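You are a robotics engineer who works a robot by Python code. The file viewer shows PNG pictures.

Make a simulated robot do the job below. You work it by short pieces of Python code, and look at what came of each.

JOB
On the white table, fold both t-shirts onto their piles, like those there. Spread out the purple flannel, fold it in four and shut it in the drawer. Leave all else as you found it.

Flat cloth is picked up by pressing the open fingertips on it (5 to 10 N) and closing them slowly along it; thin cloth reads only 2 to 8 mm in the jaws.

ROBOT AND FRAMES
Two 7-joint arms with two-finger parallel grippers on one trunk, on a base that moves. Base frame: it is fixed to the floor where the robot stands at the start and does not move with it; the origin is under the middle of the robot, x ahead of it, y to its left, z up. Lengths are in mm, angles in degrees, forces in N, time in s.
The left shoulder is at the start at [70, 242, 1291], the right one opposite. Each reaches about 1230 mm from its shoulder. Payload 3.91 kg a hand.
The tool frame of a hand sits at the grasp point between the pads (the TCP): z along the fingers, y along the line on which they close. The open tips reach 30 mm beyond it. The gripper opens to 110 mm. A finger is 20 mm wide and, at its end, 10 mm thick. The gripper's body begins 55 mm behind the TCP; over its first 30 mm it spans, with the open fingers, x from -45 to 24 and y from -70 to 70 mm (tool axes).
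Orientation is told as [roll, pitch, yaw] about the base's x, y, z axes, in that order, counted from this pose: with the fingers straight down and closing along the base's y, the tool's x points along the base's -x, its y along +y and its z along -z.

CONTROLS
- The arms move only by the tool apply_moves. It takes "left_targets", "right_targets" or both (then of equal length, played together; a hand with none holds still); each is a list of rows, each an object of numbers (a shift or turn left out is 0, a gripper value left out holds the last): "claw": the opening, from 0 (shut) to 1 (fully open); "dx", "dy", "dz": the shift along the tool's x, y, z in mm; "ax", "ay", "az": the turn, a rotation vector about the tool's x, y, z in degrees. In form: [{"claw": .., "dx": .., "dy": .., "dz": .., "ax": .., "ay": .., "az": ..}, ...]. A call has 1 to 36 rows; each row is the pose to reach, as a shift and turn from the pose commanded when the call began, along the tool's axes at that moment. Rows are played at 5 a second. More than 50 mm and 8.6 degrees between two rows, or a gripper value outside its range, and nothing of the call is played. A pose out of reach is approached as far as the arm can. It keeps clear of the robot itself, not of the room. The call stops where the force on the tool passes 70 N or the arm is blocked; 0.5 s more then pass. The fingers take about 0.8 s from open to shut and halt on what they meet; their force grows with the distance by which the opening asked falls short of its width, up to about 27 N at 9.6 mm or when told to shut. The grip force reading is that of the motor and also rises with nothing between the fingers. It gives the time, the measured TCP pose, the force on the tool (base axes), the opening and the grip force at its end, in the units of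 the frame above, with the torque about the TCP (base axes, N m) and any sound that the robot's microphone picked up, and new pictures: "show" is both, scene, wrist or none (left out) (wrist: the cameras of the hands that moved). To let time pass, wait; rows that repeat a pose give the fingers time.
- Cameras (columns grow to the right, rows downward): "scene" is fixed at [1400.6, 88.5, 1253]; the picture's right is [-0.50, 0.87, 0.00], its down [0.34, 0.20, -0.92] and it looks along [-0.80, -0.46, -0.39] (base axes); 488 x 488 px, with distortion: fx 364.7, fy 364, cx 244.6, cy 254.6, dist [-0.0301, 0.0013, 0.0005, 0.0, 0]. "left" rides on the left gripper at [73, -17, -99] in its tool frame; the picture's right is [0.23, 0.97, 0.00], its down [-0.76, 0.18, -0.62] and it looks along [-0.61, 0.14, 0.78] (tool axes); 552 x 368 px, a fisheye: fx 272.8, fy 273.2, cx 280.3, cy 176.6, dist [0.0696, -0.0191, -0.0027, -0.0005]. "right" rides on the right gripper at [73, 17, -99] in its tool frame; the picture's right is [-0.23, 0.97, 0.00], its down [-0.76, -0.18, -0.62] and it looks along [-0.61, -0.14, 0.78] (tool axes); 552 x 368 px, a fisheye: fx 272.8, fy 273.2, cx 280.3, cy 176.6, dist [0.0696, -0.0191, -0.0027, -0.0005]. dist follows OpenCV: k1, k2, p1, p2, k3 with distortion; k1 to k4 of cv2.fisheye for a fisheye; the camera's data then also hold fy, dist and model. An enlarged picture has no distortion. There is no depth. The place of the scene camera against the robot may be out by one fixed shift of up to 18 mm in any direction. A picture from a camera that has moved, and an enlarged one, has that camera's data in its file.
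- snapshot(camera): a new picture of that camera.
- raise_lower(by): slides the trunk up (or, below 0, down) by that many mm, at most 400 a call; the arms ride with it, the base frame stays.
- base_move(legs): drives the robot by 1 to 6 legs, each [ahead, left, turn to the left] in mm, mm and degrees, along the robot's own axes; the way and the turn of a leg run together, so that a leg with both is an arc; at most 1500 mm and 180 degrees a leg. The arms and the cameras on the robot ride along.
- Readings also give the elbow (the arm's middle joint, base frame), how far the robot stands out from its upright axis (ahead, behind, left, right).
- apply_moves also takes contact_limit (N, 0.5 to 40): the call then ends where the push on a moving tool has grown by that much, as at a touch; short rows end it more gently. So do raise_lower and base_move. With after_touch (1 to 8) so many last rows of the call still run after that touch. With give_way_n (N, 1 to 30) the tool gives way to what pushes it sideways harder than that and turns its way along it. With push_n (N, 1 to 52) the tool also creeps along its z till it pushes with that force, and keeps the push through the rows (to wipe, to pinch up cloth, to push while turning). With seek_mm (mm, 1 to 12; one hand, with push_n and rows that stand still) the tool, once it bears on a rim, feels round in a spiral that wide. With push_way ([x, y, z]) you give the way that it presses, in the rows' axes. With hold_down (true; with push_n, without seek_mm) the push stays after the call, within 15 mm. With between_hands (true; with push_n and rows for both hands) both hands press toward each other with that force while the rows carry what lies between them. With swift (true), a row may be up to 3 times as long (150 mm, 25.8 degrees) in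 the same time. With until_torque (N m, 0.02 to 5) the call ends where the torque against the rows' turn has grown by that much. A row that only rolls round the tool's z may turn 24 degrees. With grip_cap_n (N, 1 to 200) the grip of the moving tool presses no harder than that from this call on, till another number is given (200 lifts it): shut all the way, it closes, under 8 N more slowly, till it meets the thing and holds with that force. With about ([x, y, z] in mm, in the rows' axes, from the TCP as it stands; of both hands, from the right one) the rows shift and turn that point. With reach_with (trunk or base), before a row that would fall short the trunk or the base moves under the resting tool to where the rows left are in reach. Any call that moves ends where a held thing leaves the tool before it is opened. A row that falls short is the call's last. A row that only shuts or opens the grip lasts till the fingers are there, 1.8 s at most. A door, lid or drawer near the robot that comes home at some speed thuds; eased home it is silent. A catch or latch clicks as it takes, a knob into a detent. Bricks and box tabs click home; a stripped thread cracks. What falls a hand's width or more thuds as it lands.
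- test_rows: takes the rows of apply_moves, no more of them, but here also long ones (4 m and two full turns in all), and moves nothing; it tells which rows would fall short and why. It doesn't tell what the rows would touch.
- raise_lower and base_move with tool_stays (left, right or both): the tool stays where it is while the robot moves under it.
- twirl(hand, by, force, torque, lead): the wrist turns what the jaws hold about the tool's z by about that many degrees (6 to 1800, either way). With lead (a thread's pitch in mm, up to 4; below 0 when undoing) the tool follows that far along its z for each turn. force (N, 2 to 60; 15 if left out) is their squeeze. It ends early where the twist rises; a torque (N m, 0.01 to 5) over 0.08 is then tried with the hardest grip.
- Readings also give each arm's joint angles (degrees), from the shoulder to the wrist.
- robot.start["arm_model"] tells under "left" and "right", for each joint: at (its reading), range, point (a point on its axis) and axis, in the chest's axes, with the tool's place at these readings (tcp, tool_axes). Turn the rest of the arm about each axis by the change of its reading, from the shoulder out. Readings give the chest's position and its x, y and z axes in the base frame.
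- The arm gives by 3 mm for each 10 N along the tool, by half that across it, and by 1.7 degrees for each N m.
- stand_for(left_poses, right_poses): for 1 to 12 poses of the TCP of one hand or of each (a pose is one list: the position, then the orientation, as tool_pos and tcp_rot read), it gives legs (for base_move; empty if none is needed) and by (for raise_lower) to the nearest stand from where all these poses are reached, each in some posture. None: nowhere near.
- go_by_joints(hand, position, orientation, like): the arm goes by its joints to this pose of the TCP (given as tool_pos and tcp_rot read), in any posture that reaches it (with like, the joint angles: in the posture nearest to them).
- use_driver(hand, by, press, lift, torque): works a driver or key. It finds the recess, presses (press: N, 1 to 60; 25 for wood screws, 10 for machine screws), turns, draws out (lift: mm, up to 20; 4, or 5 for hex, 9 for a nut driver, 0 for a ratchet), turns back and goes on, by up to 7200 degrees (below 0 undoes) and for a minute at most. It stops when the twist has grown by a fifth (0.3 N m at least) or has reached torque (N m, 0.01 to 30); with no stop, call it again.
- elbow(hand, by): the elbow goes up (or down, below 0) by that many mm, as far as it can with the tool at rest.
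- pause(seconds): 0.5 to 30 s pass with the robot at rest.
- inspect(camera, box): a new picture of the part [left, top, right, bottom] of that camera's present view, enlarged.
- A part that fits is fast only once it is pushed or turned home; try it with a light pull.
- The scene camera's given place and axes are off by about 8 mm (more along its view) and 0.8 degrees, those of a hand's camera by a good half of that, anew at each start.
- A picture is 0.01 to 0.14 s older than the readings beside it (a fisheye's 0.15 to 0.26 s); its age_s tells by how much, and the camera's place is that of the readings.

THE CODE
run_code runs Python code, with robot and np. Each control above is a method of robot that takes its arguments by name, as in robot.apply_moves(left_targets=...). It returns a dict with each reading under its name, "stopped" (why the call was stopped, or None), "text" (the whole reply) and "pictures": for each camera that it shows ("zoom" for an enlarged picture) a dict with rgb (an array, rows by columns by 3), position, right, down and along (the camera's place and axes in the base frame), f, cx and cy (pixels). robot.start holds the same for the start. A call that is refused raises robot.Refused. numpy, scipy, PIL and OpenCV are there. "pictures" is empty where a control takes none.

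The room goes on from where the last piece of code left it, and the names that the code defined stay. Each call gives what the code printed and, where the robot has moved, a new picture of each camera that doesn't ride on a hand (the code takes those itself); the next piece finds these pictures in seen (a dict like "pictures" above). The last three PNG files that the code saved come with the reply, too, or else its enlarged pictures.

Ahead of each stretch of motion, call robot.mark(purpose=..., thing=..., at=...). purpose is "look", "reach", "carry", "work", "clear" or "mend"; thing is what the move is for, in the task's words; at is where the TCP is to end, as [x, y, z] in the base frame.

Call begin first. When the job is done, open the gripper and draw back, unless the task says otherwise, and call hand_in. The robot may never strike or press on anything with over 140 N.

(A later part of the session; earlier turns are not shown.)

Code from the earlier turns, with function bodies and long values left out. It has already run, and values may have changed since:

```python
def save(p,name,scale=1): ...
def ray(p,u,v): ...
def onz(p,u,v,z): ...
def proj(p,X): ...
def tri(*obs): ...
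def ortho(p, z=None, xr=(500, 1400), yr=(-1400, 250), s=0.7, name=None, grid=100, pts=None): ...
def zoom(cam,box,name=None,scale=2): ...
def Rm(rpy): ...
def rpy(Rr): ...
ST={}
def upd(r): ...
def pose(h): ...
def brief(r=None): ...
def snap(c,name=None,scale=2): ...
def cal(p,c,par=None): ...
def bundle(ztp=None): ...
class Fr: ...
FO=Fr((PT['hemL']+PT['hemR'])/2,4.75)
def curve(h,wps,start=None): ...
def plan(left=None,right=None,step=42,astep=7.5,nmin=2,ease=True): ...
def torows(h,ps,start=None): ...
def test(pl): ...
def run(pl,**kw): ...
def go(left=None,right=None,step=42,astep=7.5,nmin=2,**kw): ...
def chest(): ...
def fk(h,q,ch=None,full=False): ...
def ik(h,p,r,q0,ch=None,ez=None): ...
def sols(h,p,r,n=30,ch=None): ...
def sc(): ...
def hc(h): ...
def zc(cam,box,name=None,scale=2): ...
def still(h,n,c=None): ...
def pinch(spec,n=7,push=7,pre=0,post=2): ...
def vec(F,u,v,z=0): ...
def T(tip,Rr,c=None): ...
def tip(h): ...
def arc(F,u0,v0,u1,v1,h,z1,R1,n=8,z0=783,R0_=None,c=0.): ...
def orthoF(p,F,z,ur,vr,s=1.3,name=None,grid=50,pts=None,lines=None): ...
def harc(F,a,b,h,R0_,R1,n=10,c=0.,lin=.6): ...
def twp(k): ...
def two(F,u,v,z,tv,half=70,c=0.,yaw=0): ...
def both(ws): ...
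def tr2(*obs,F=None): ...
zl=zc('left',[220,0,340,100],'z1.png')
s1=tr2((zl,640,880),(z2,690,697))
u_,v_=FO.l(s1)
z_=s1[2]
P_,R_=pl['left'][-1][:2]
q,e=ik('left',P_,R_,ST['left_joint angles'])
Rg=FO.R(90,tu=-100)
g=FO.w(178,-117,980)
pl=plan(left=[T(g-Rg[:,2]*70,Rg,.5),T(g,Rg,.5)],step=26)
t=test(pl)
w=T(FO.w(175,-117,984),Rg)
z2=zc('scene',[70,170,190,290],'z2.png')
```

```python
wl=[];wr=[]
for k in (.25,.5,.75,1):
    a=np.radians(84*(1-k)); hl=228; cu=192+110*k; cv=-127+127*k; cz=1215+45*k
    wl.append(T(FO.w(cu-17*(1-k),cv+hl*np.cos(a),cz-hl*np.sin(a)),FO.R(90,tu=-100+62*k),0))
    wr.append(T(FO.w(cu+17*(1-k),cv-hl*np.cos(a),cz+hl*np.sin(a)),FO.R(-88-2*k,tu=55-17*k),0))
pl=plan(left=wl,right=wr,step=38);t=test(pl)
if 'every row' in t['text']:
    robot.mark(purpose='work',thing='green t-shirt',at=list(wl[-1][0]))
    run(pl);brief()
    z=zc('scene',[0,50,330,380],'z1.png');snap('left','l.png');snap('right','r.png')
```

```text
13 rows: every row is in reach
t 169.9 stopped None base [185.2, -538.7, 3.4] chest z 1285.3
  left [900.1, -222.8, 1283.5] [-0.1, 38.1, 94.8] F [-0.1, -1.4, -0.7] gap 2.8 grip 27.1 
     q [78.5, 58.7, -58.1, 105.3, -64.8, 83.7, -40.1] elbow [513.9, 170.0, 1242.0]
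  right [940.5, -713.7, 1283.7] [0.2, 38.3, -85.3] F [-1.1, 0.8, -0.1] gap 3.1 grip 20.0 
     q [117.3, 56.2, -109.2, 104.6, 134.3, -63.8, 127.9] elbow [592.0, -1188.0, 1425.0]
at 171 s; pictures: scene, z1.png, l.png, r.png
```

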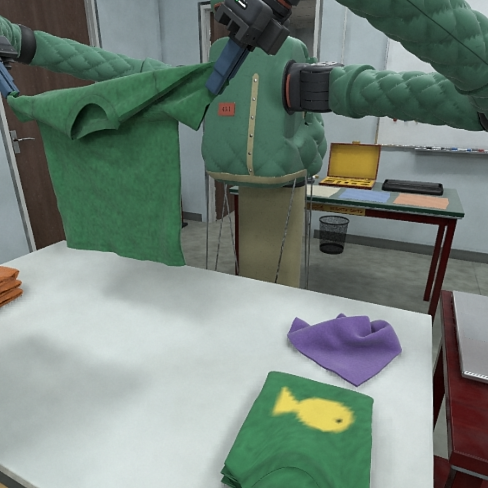

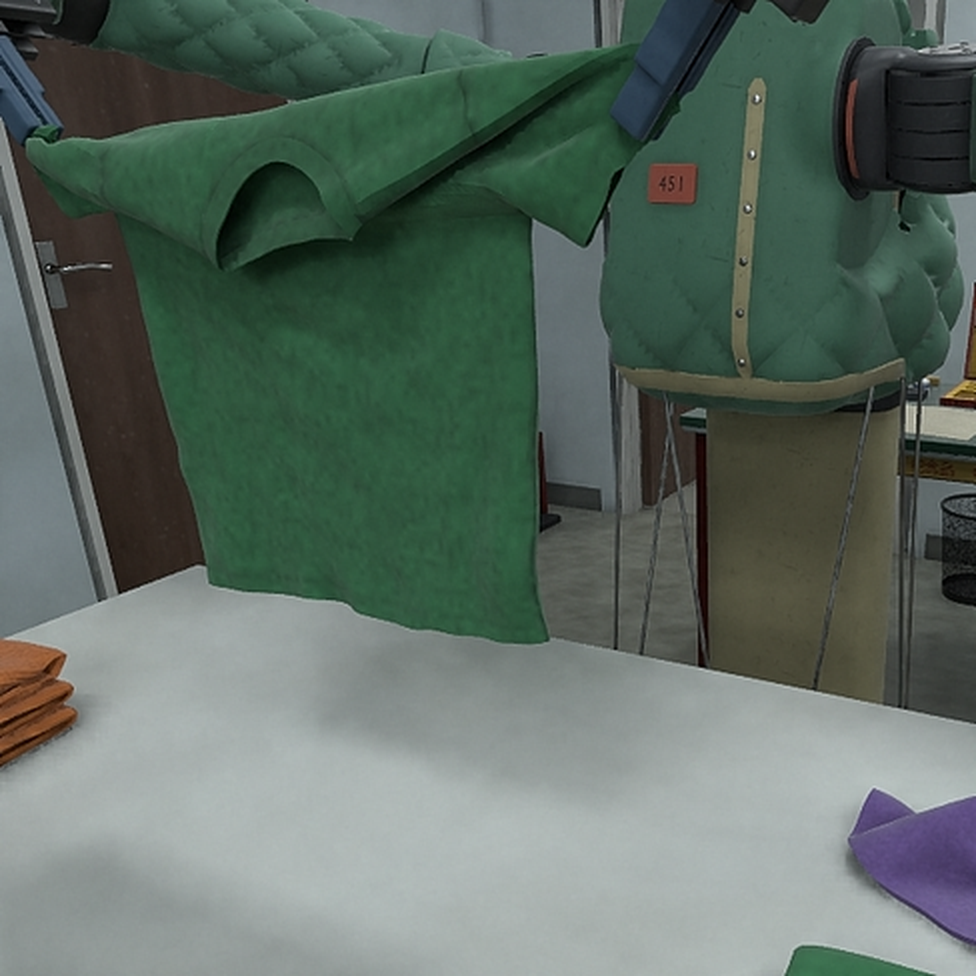

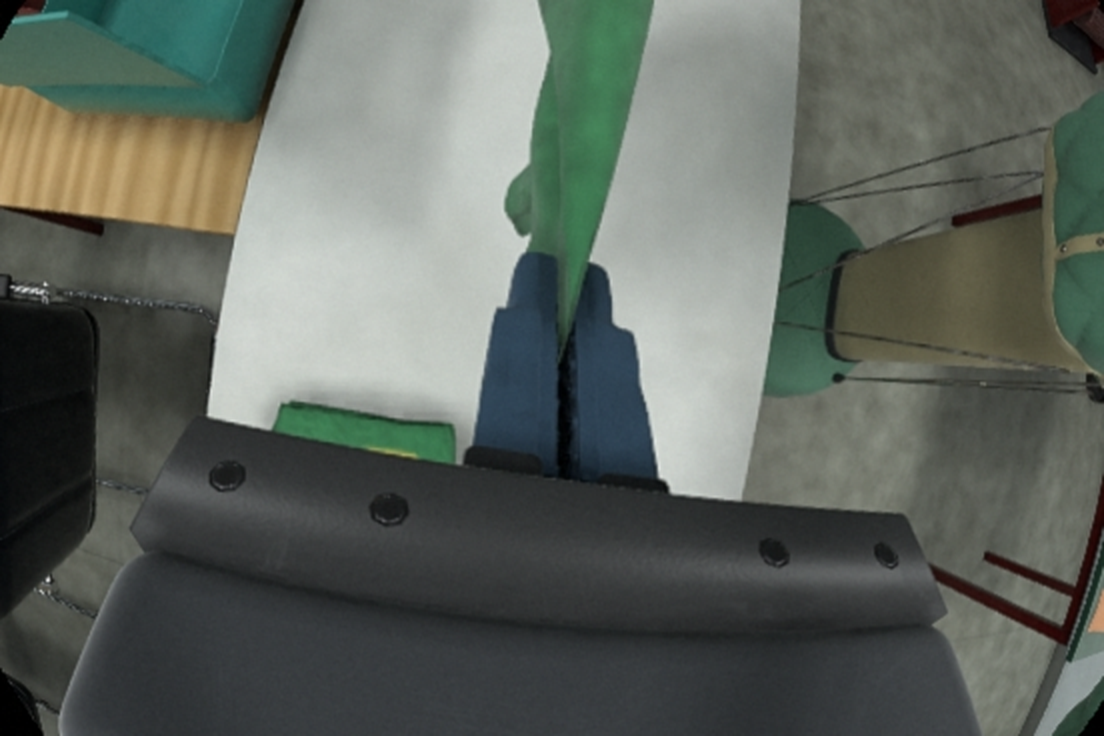

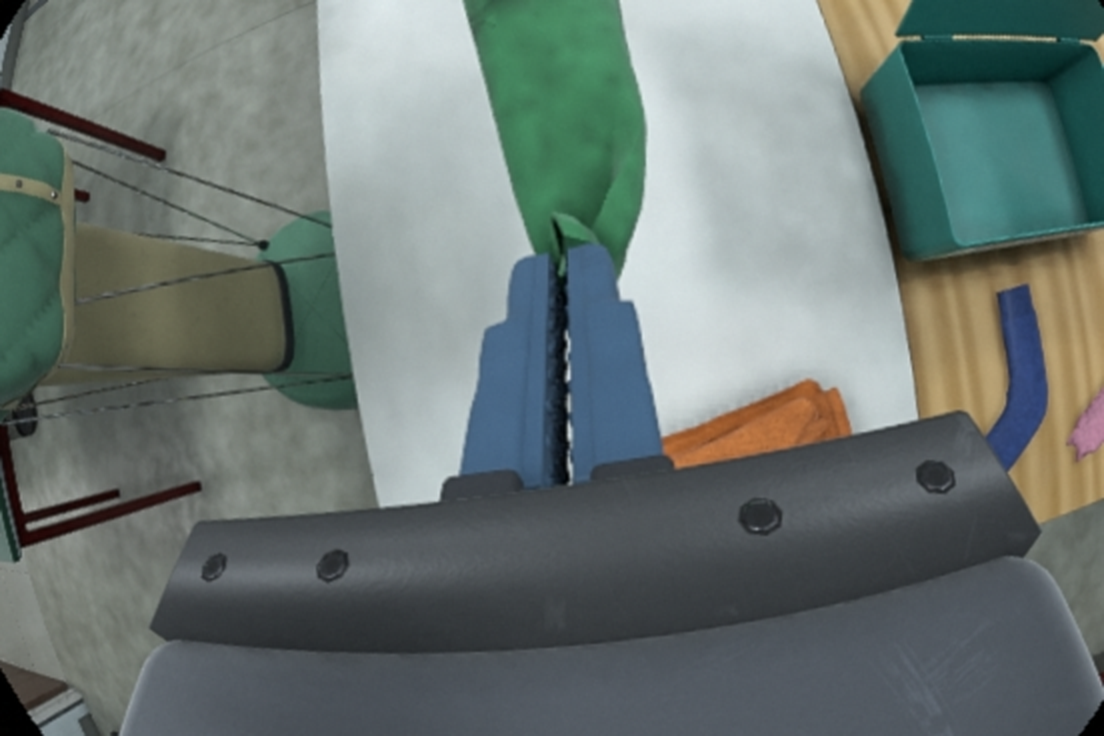

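```python
def onu(p,a,b,u,F=FO):
    o,d=ray(p,a/2-.25,b/2-.25); n=np.r_[F.M[:,0],0]; s=(u-(n@(o-np.r_[F.o,0])))/(n@d); X=o+s*d; return np.r_[F.l(X),X[2]].round()
print(onu(z,208,584,302),onu(z,548,641,302),onu(z,530,215,302),onu(z,222,268,330),onu(z,355,238,330))
def sl(u,z,tv=0,hl=231,tu=38,c=0.): return T(FO.w(u,hl,z),FO.R(90,tu=-tu,tv=tv),c),T(FO.w(u,-hl,z),FO.R(-90,tu=tu,tv=tv),c)
lay=[sl(420,1225),sl(535,1175,-8),sl(510,1118,-10),sl(400,1025,-14),sl(280,915,-18),sl(185,835,-22),sl(135,797,-25)]
pl=plan(*both(lay),step=34);t=test(pl)
```

```text
[ 302. -155.  949.] [302. 153. 959.] [ 302.  162. 1218.] [ 330.  -47. 1185.] [ 330.   62. 1205.]
25 rows: every row is in reach
at 172 s; pictures: scene
```

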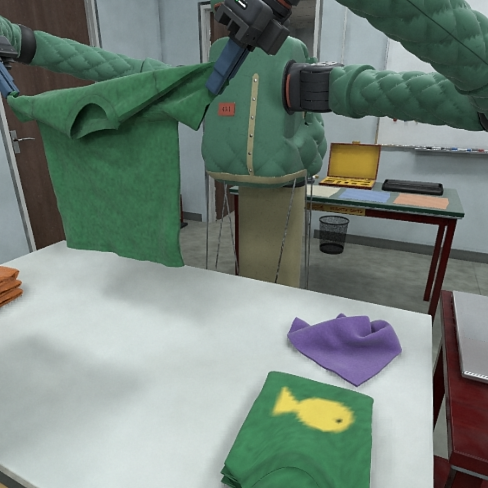

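```python
lay=[sl(410,1205),sl(510,1125,-8),sl(484,1076,-10),sl(380,988,-14),sl(270,888,-18),sl(185,822,-22),sl(138,797,-25)]
pl=plan(*both(lay),step=30);t=test(pl)
if 'every row' in t['text']:
    robot.mark(purpose='work',thing='green t-shirt',at=list(lay[-1][0][0]))
    run(pl);brief()
    z=zc('scene',[0,200,290,440],'z1.png');orthoF(z,FO,786,(-60,560),(-330,330),name='o1.png');snap('right','r.png')
```

```text
26 rows: every row is in reach
t 177.5 stopped None base [185.3, -538.7, 3.4] chest z 1284.5
  left [726.0, -235.7, 818.7] [-30.3, 34.1, 76.5] F [-0.1, -1.3, -0.2] gap 2.8 grip 26.9 
     q [36.3, 72.4, -71.8, 123.9, -112.5, 27.6, -50.2] elbow [331.0, 218.0, 1132.0]
  right [767.0, -735.5, 819.5] [30.2, 33.5, -66.9] F [-0.6, 1.1, 0.1] gap 3.1 grip 19.8 
     q [76.0, 67.0, -116.4, 123.7, 54.9, -17.9, 150.1] elbow [527.0, -1248.0, 1209.0]
at 178 s; pictures: scene, z1.png, o1.png, r.png
```

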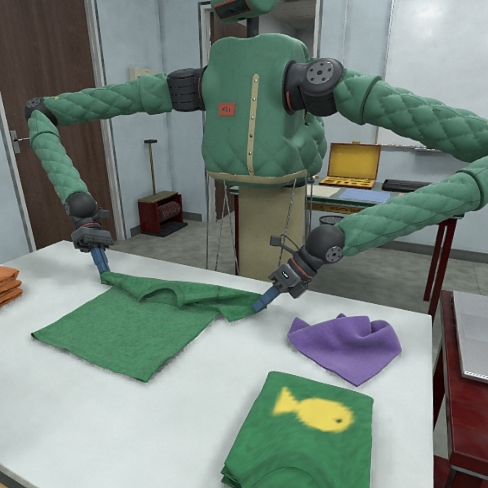

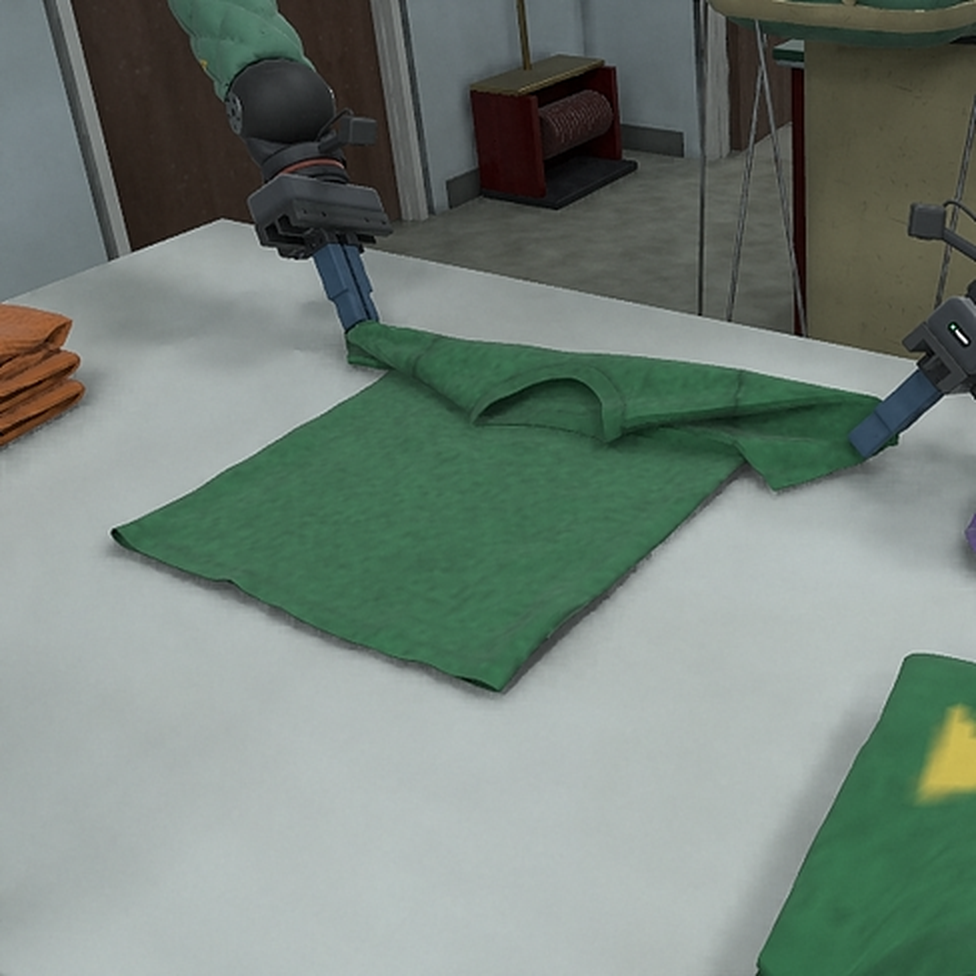

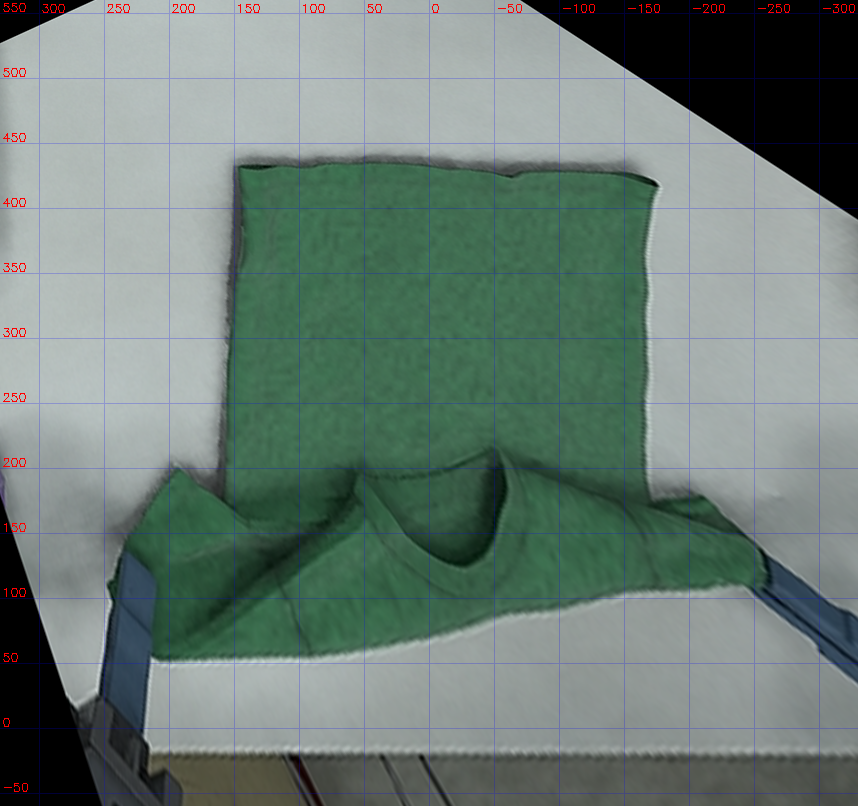

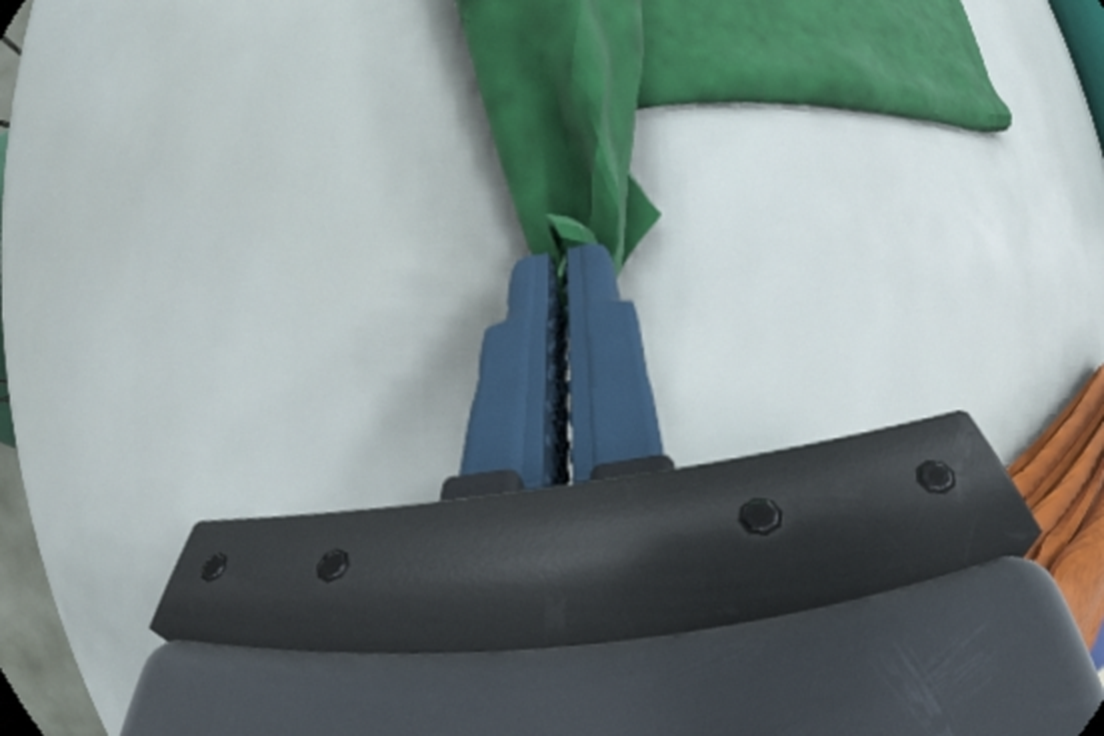

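```python
robot.mark(purpose='clear',thing='green t-shirt',at=list(FO.w(150,150,950)))
o=sl(134,803,-25,c=.27)
run({'left':[o[0]]*3,'right':[o[1]]*3})
a=sl(108,822,-22,hl=252,tu=34,c=.27)
wl=[a[0],T(FO.w(110,230,880),FO.R(90,tu=-20,tv=-10),.3),T(FO.w(170,150,925),FO.R(90,tu=-12),.3)]
wr=[a[1],T(FO.w(110,-230,880),FO.R(-60,tu=20,tv=-10),.3),T(FO.w(150,-110,925),FO.R(0,tu=0),.3)]
pl=plan(left=wl,right=wr,step=34);t=test(pl)
if 'every row' in t['text']:
    run(pl);brief()
    z=zc('scene',[60,240,280,400],'z1.png');R12=hc('right');orthoF(R12,FO,795,(-40,330),(-300,300),s=1.8,name='o1.png');snap('left','l.png')
```

```text
14 rows: every row is in reach
t 182.5 stopped None base [185.3, -538.7, 3.4] chest z 1286.1
  left [775.2, -324.5, 954.5] [0.0, 12.0, 94.9] F [-0.3, 0.4, 0.2] gap 32.5 grip 0.1 
     q [56.9, 53.9, -68.8, 124.7, -104.7, 84.2, -22.5] elbow [507.0, 141.0, 1108.0]
  right [777.7, -592.2, 955.1] [0.2, -0.3, 5.0] F [-0.8, 0.3, 0.7] gap 32.2 grip 0.0 
     q [102.7, 36.0, -121.8, 124.0, 84.5, -64.0, 85.1] elbow [733.0, -1042.0, 1366.0]
at 183 s; pictures: scene, z1.png, o1.png, l.png
```

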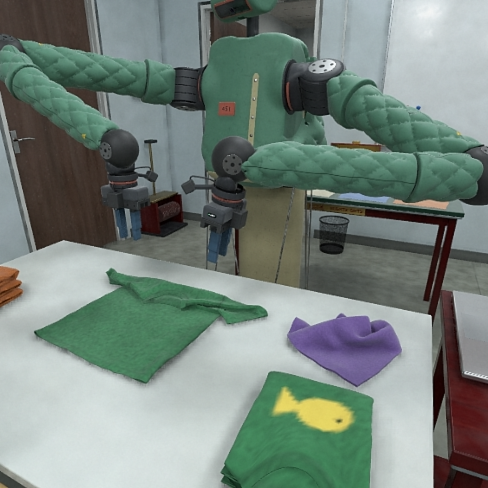

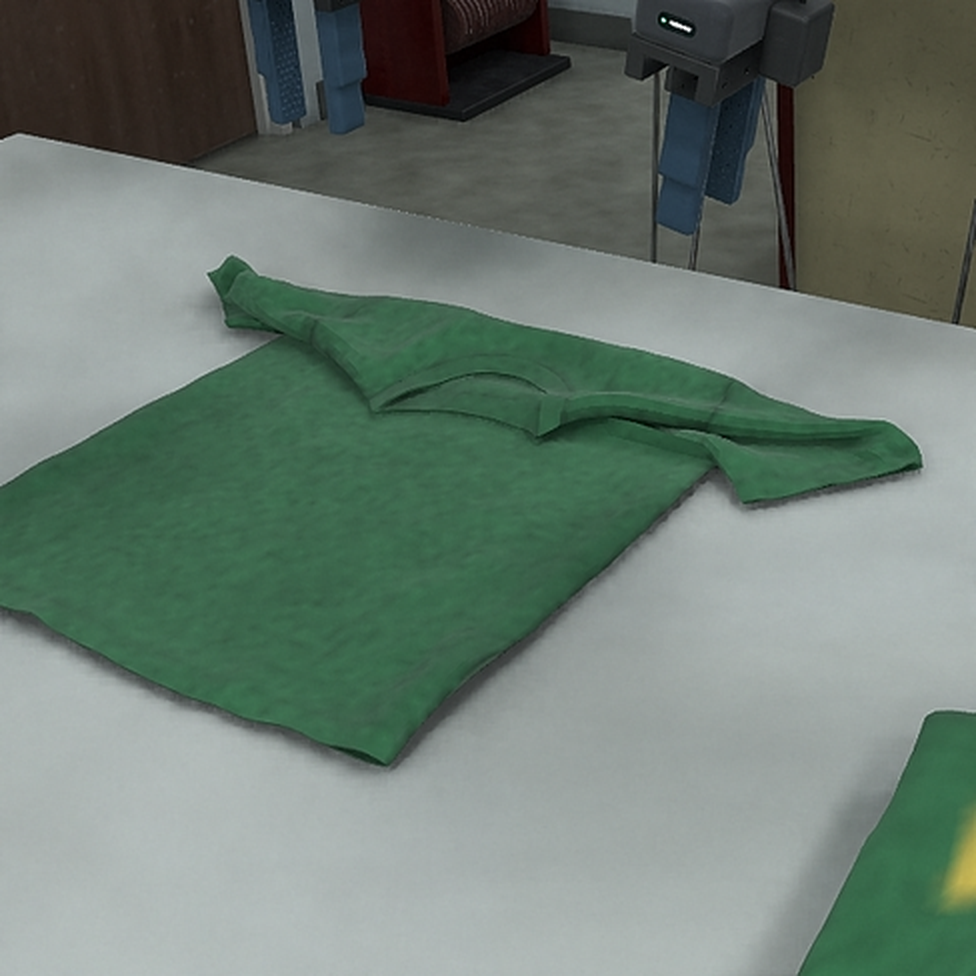

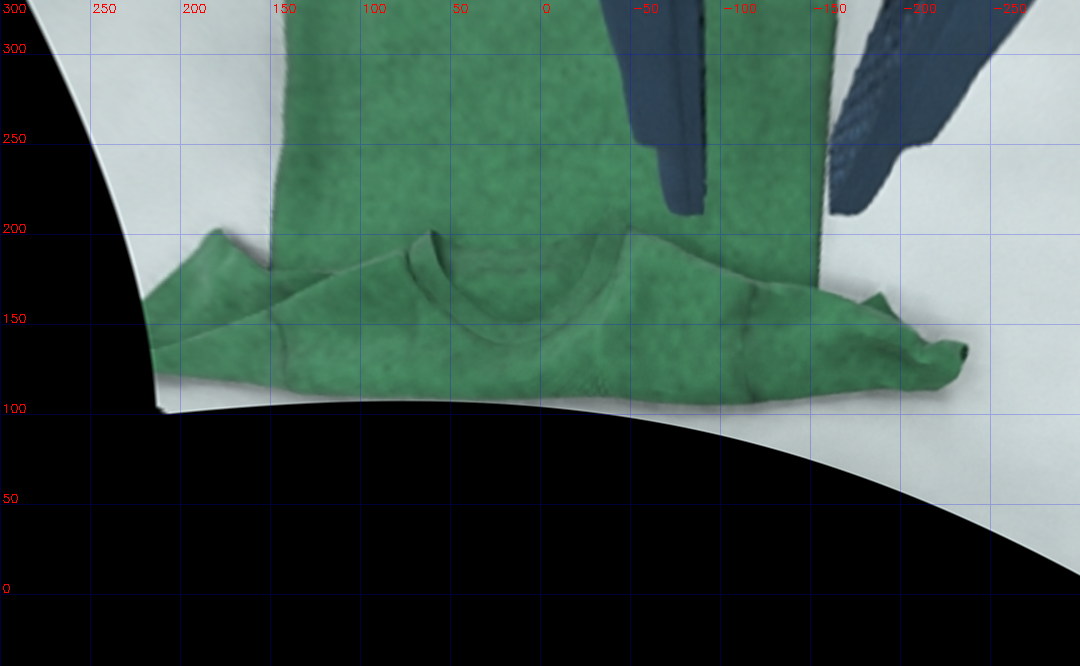

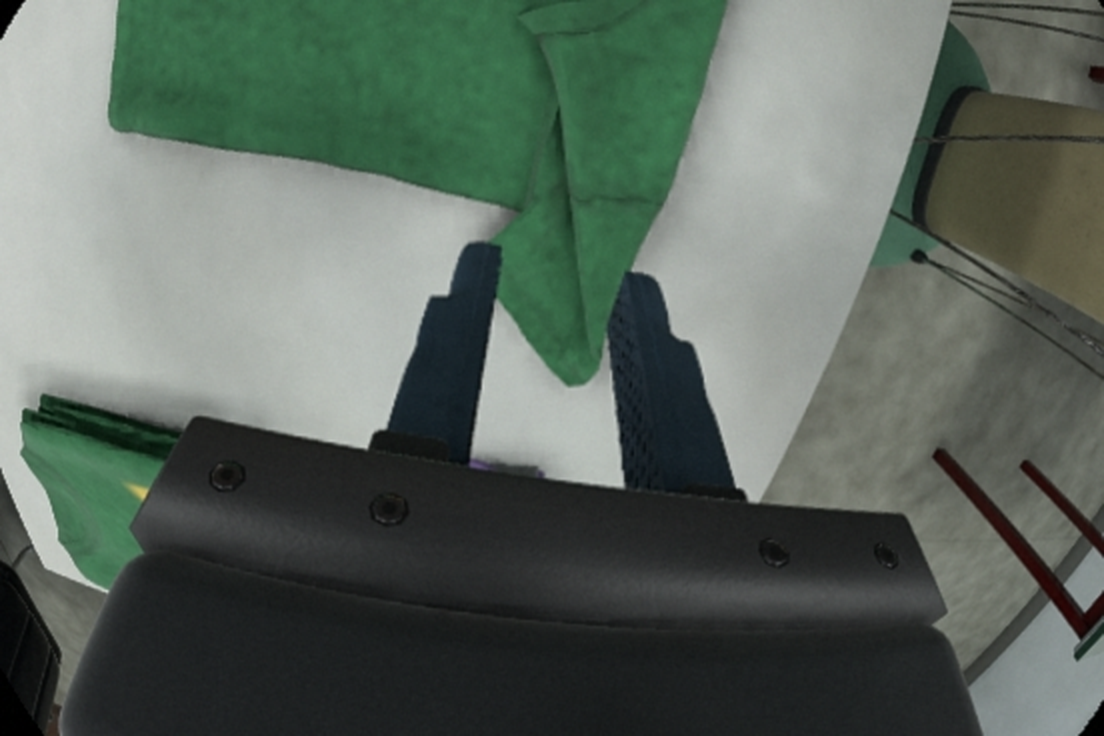

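```python
robot.mark(purpose='reach',thing='green t-shirt',at=list(FO.w(232,6,817)))
pl=plan(left=[T(FO.w(280,210,930),FO.R(90,tu=-6),.3),T(FO.w(370,200,920),FO.R(90),.3)],right=[T(FO.w(228,-10,850),FO.R(0),1.),T(FO.w(232,6,792),FO.R(0),1.)],step=34);t=test(pl)
if 'every row' in t['text']:
    run(pl)
    robot.mark(purpose='work',thing='green t-shirt',at=list(FO.w(-5,6,819)))
    go(right=[T(FO.w(218,6,786.5),FO.R(0),1.),T(FO.w(170,6,787),FO.R(0),1.),T(FO.w(120,6,789),FO.R(0),1.)],step=18);brief()
    z=zc('scene',[60,240,280,400],'z1.png');snap('right','r.png')
```

```text
8 rows: every row is in reach
t 187.2 stopped None base [185.3, -538.7, 3.4] chest z 1283.2
  left [972.1, -266.3, 950.5] [-0.1, 0.0, 94.7] F [-0.4, 0.2, 0.5] gap 32.5 grip 0.0 
     q [65.9, 43.2, -71.4, 97.3, -107.3, 93.5, -38.2] elbow [601.0, 74.0, 1123.0]
  right [738.5, -478.1, 818.9] [-0.2, 0.1, 4.7] F [-0.5, 0.1, 0.2] gap 109.5 grip 0.1 
     q [90.9, 20.1, -123.7, 115.6, 74.7, -60.0, 98.3] elbow [794.0, -903.0, 1270.0]
at 187 s; pictures: scene, z1.png, r.png
```

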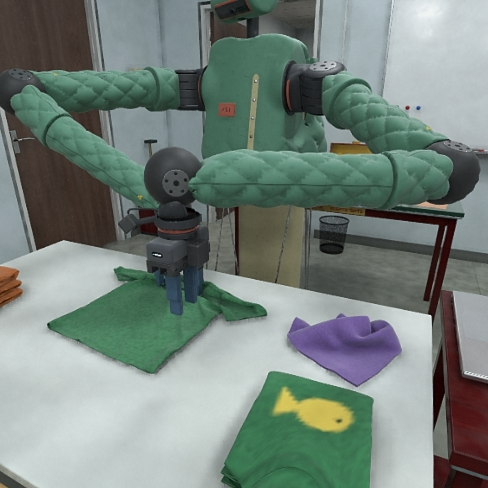

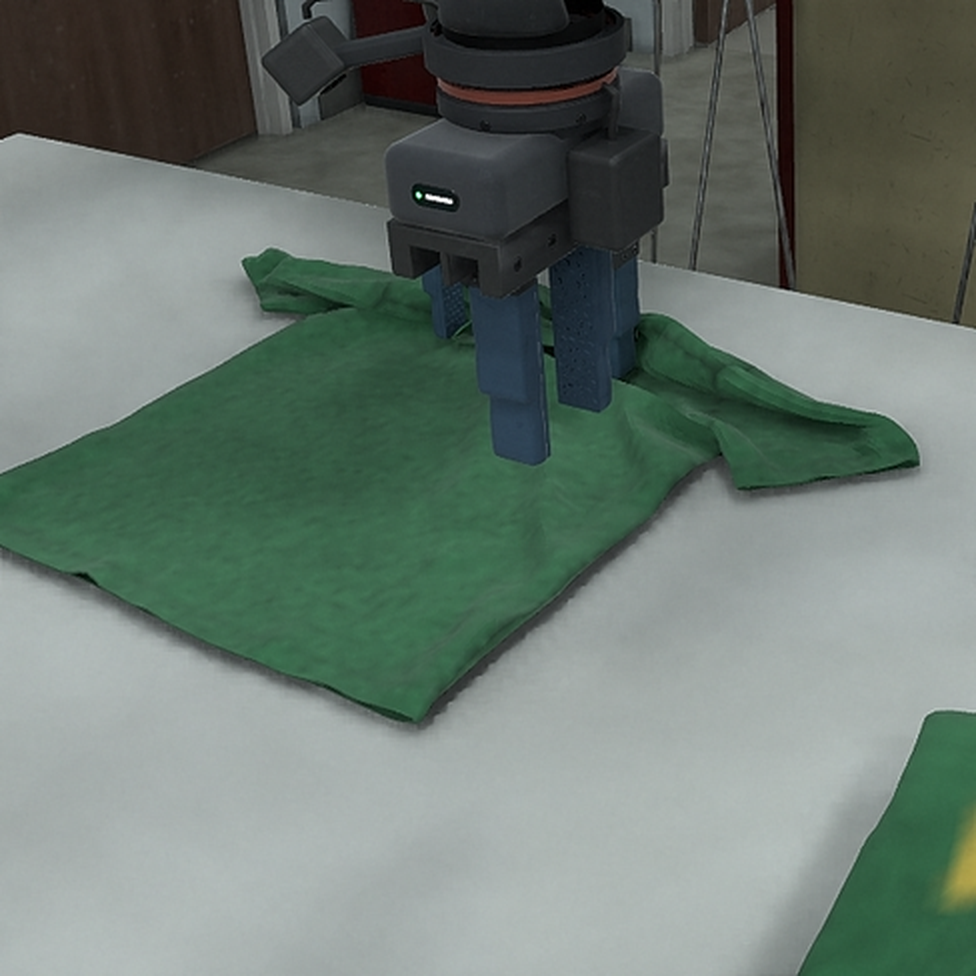

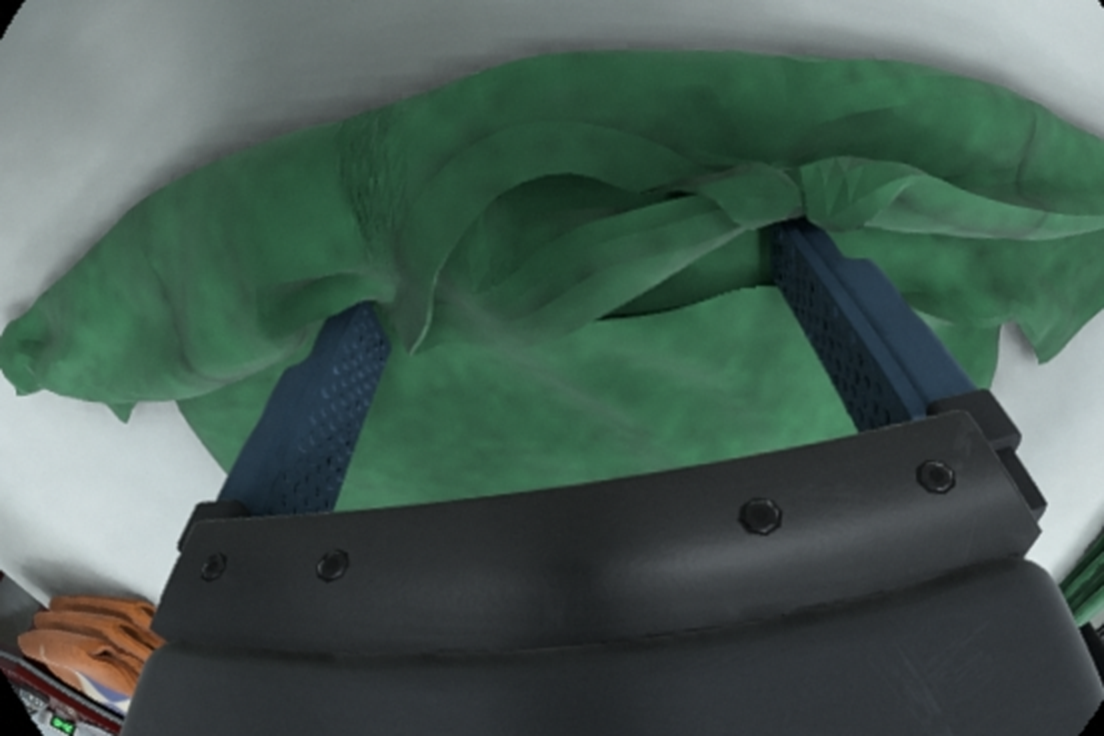

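```python
robot.mark(purpose='work',thing='green t-shirt',at=list(FO.w(0,6,825)))
go(right=[T(FO.w(105,6,793),FO.R(0),1.),T(FO.w(60,6,794),FO.R(0),1.),T(FO.w(10,6,793),FO.R(0),1.)],step=18);brief()
z=zc('scene',[60,240,280,400],'z1.png');snap('right','r.png');
```

```text
t 189.2 stopped None base [185.3, -538.7, 3.4] chest z 1284.0
  left [972.1, -266.3, 950.3] [-0.1, 0.0, 94.7] F [-0.3, 0.4, 0.4] gap 32.5 grip 0.1 
     q [65.9, 43.2, -71.5, 97.3, -107.4, 93.4, -38.2] elbow [601.0, 74.0, 1123.0]
  right [629.0, -488.5, 822.5] [0.4, 0.0, 4.7] F [-0.4, 0.1, 0.4] gap 109.5 grip 0.1 
     q [89.0, 19.4, -125.0, 127.0, 65.6, -62.8, 112.8] elbow [795.0, -897.0, 1253.0]
at 189 s; pictures: scene, z1.png, r.png
```

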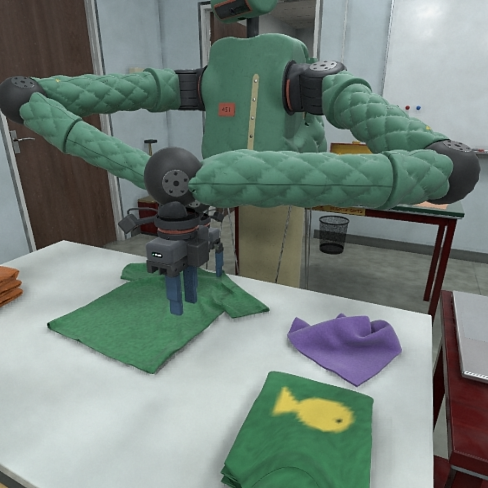

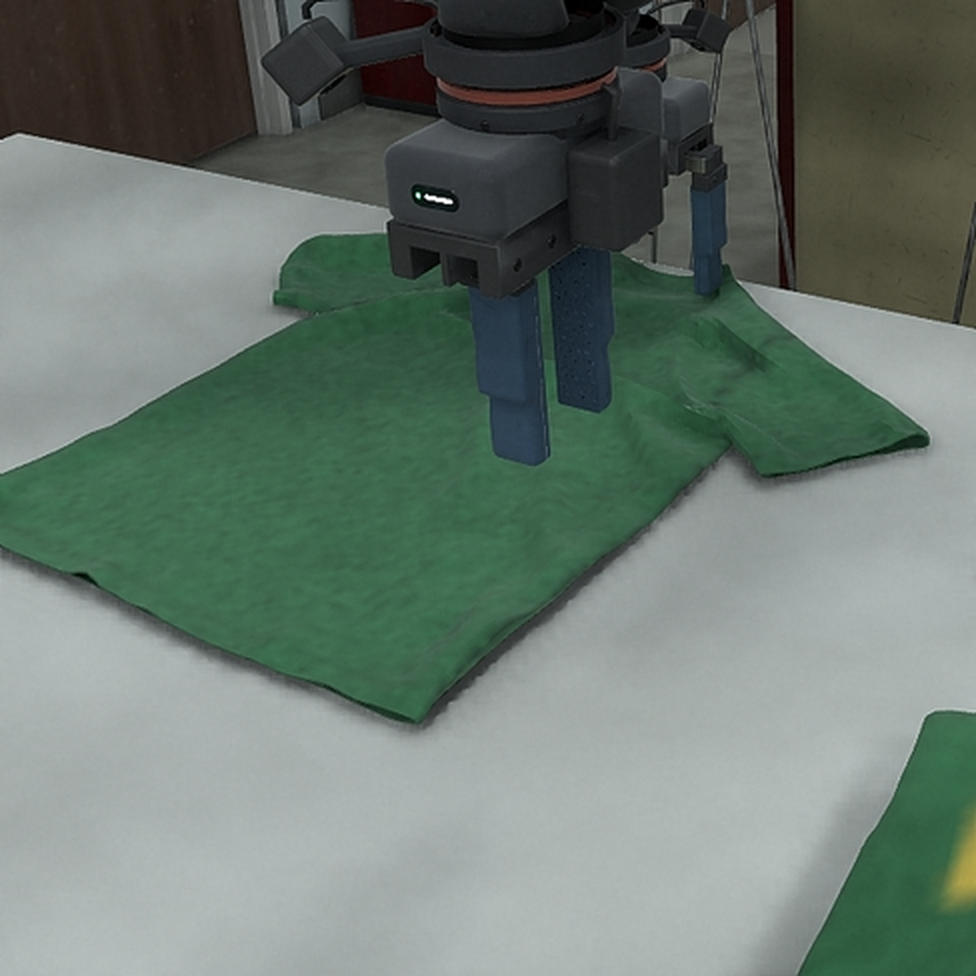

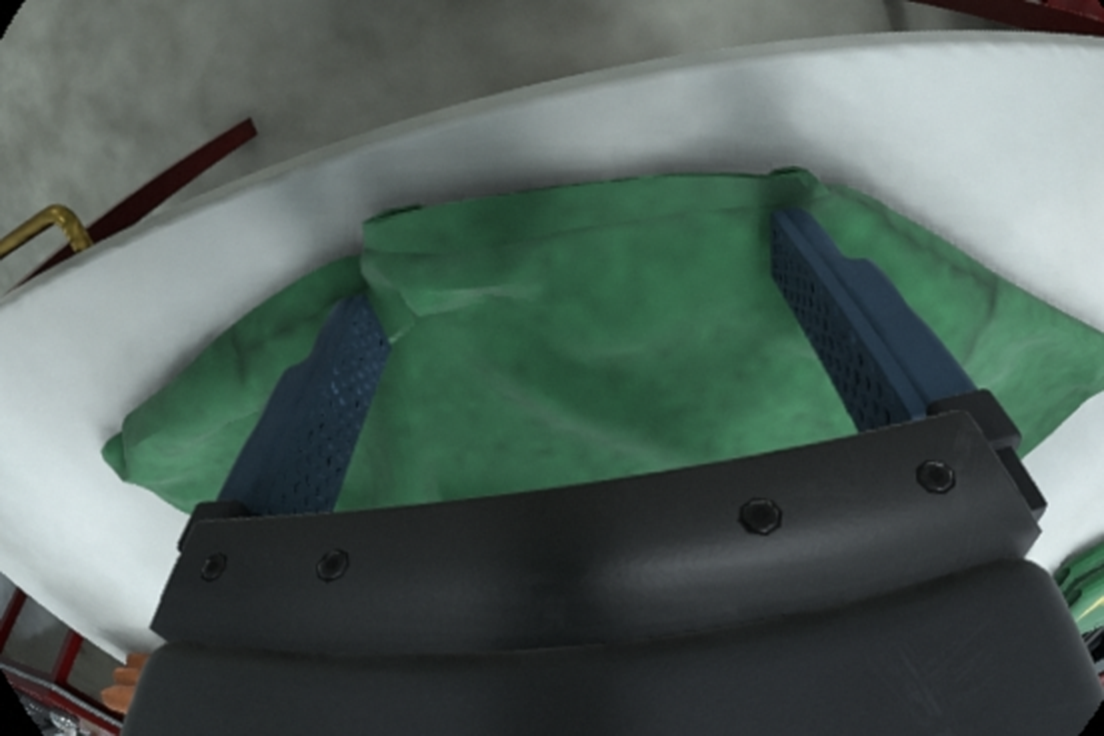

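```python
robot.mark(purpose='clear',thing='green t-shirt',at=list(FO.w(60,20,1000)))
pl=plan(right=[T(FO.w(-18,6,794),FO.R(0),1.),T(FO.w(-25,6,830),FO.R(0),1.),T(FO.w(55,0,990),FO.R(0),1.)],left=[T(FO.w(372,205,922),FO.R(90),.3),T(FO.w(375,230,930),FO.R(90),.3),T(FO.w(385,290,950),FO.R(90),.3)],step=30);t=test(pl)
if 'every row' in t['text']:
    run(pl);brief()
    z=zc('scene',[30,240,290,400],'z1.png');R13=hc('right');orthoF(R13,FO,786,(-60,400),(-300,300),s=1.8,name='o1.png');orthoF(z,FO,786,(-60,460),(-300,300),s=1.8,name='o2.png')
```

```text
9 rows: every row is in reach
t 192.0 stopped None base [185.3, -538.7, 3.4] chest z 1284.3
  left [979.1, -174.2, 979.7] [-0.1, 0.0, 94.6] F [-0.3, 0.0, 0.4] gap 32.5 grip 0.0 
     q [67.1, 49.3, -69.6, 95.6, -104.7, 93.7, -45.8] elbow [566.0, 114.0, 1148.0]
  right [673.6, -490.0, 1019.8] [-0.1, -0.2, 4.7] F [-0.8, -0.2, 0.2] gap 109.5 grip 0.1 
     q [104.1, 25.2, -113.2, 131.3, 88.1, -69.0, 102.8] elbow [770.0, -947.0, 1392.0]
at 192 s; pictures: scene, z1.png, o1.png, o2.png
```

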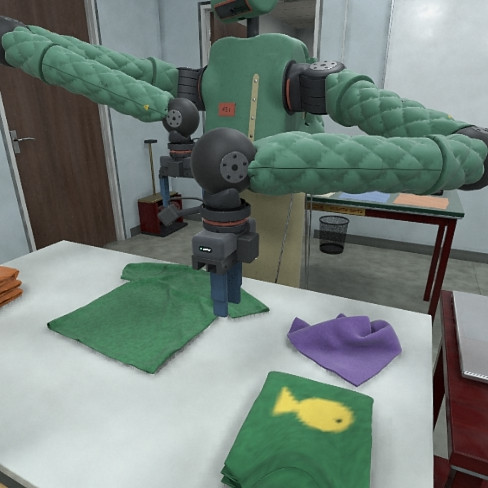

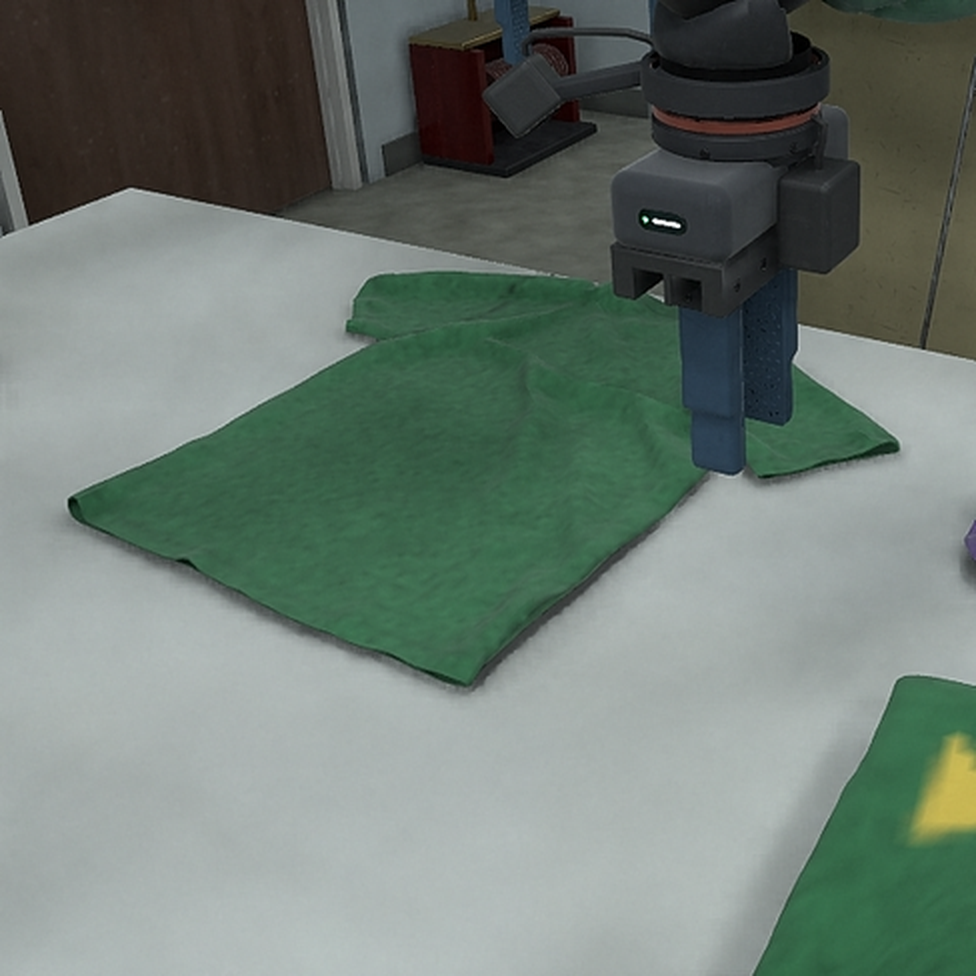

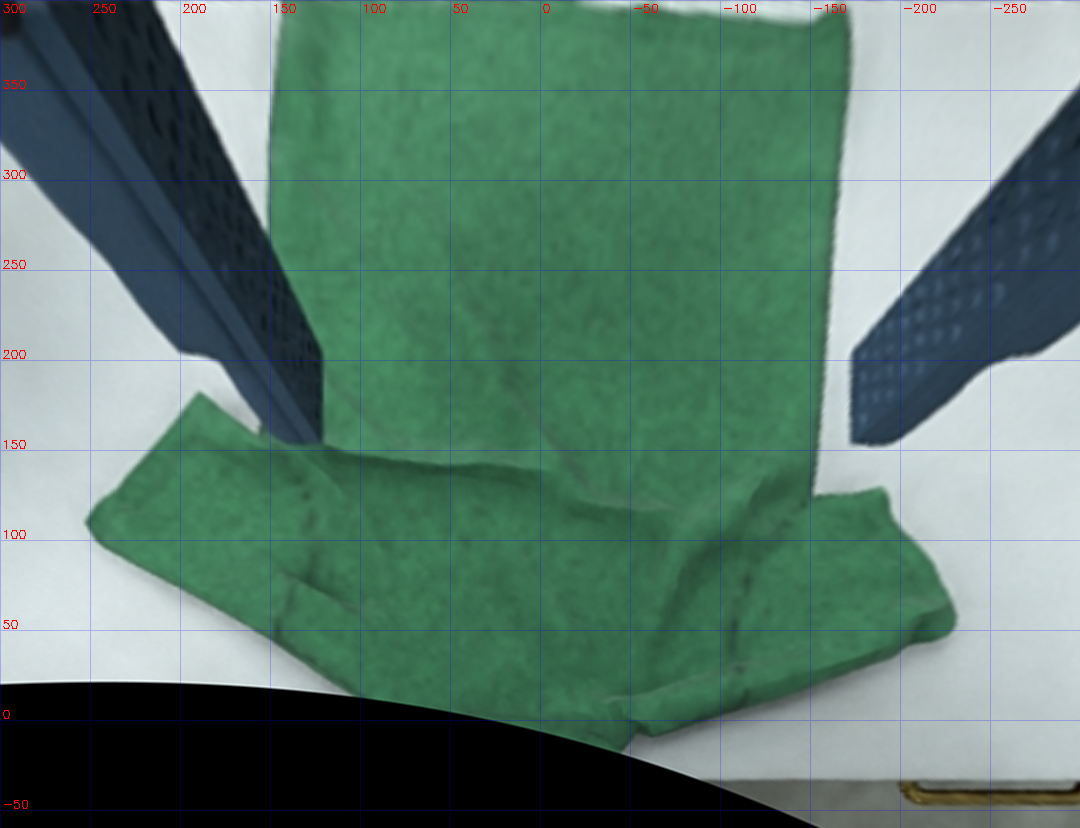

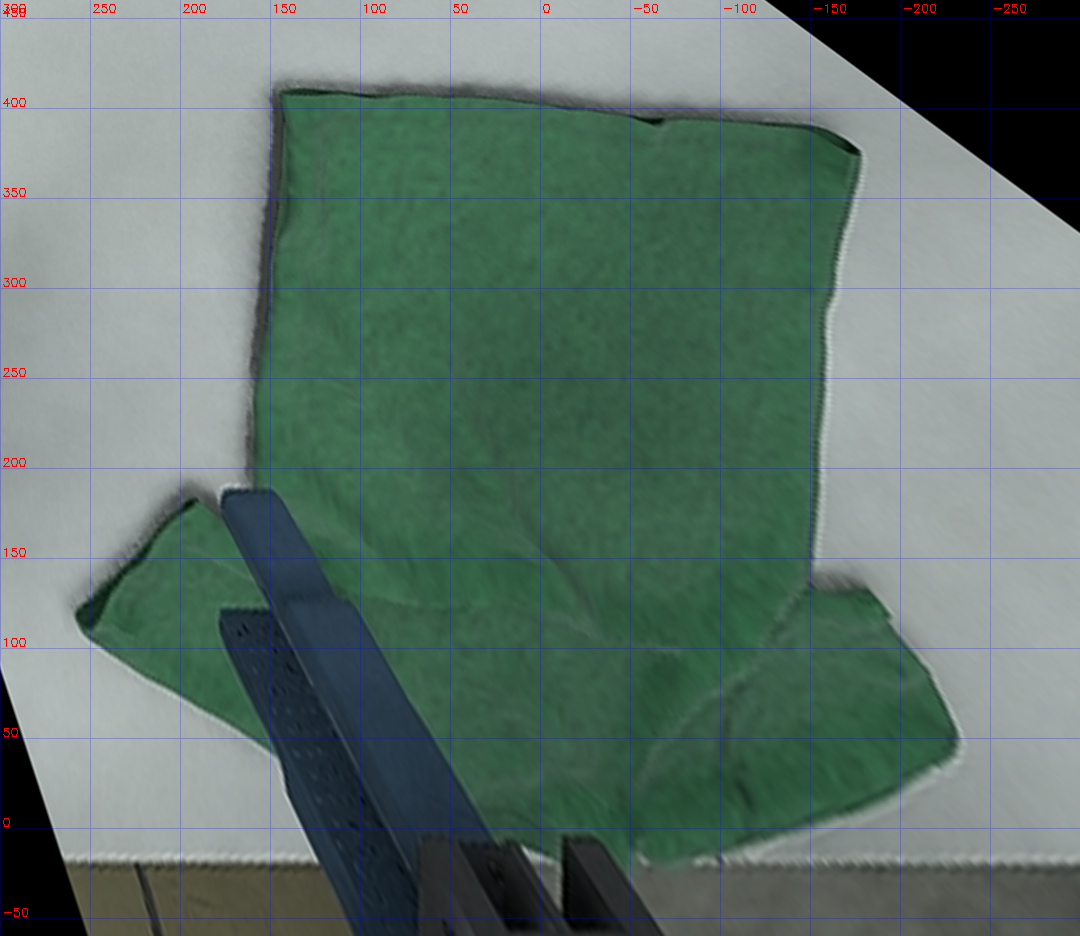

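```python
FG=Fr(FO.w(-15,15,0)[:2],4.75-4.3)
for n,q in dict(hemL=(409,143),hemR=(383,-167),pitL=(158,156),pitR=(125,-150),tipL=(110,252),tipR=(52,-231),loL=(182,189),loR=(128,-190)).items(): print(n,FG.l(FO.w(*q,0)).round(),end='; ')
Lg=hc('left');orthoF(Lg,FO,812,(280,600),(280,600),s=2.8,name='o1.png',grid=20)
orthoF(sc(),FO,814,(280,600),(280,600),s=2.8,name='o2.png',grid=20)
G2=31/110
wl=[T(FG.w(392,142,835),FG.R(),G2)];wr=[T(FG.w(100,190,900),FG.R(),G2),T(FG.w(106,224,835),FG.R(),G2)]
pl=plan(left=[T(FG.w(392,180,900),FG.R(30),G2)]+wl,right=wr);test(pl)
fl=arc(FG,392,142,392,32,40,797,FG.R(tu=42)); fr=arc(FG,106,224,106,-50,95,800,FG.R(tu=42))
test(plan(left=[T(FG.w(392,180,900),FG.R(30),G2)]+wl+fl,right=wr+fr))
```

```text
hemL [413. 159.]; hemR [ 411. -152.]; pitL [162. 154.]; pitR [ 152. -154.]; tipL [107. 246.]; tipR [  85. -240.]; loL [183. 188.]; loR [ 158. -194.]; 13 rows: every row is in reach
22 rows: every row is in reach
at 192 s; pictures: scene, o1.png, o2.png
```

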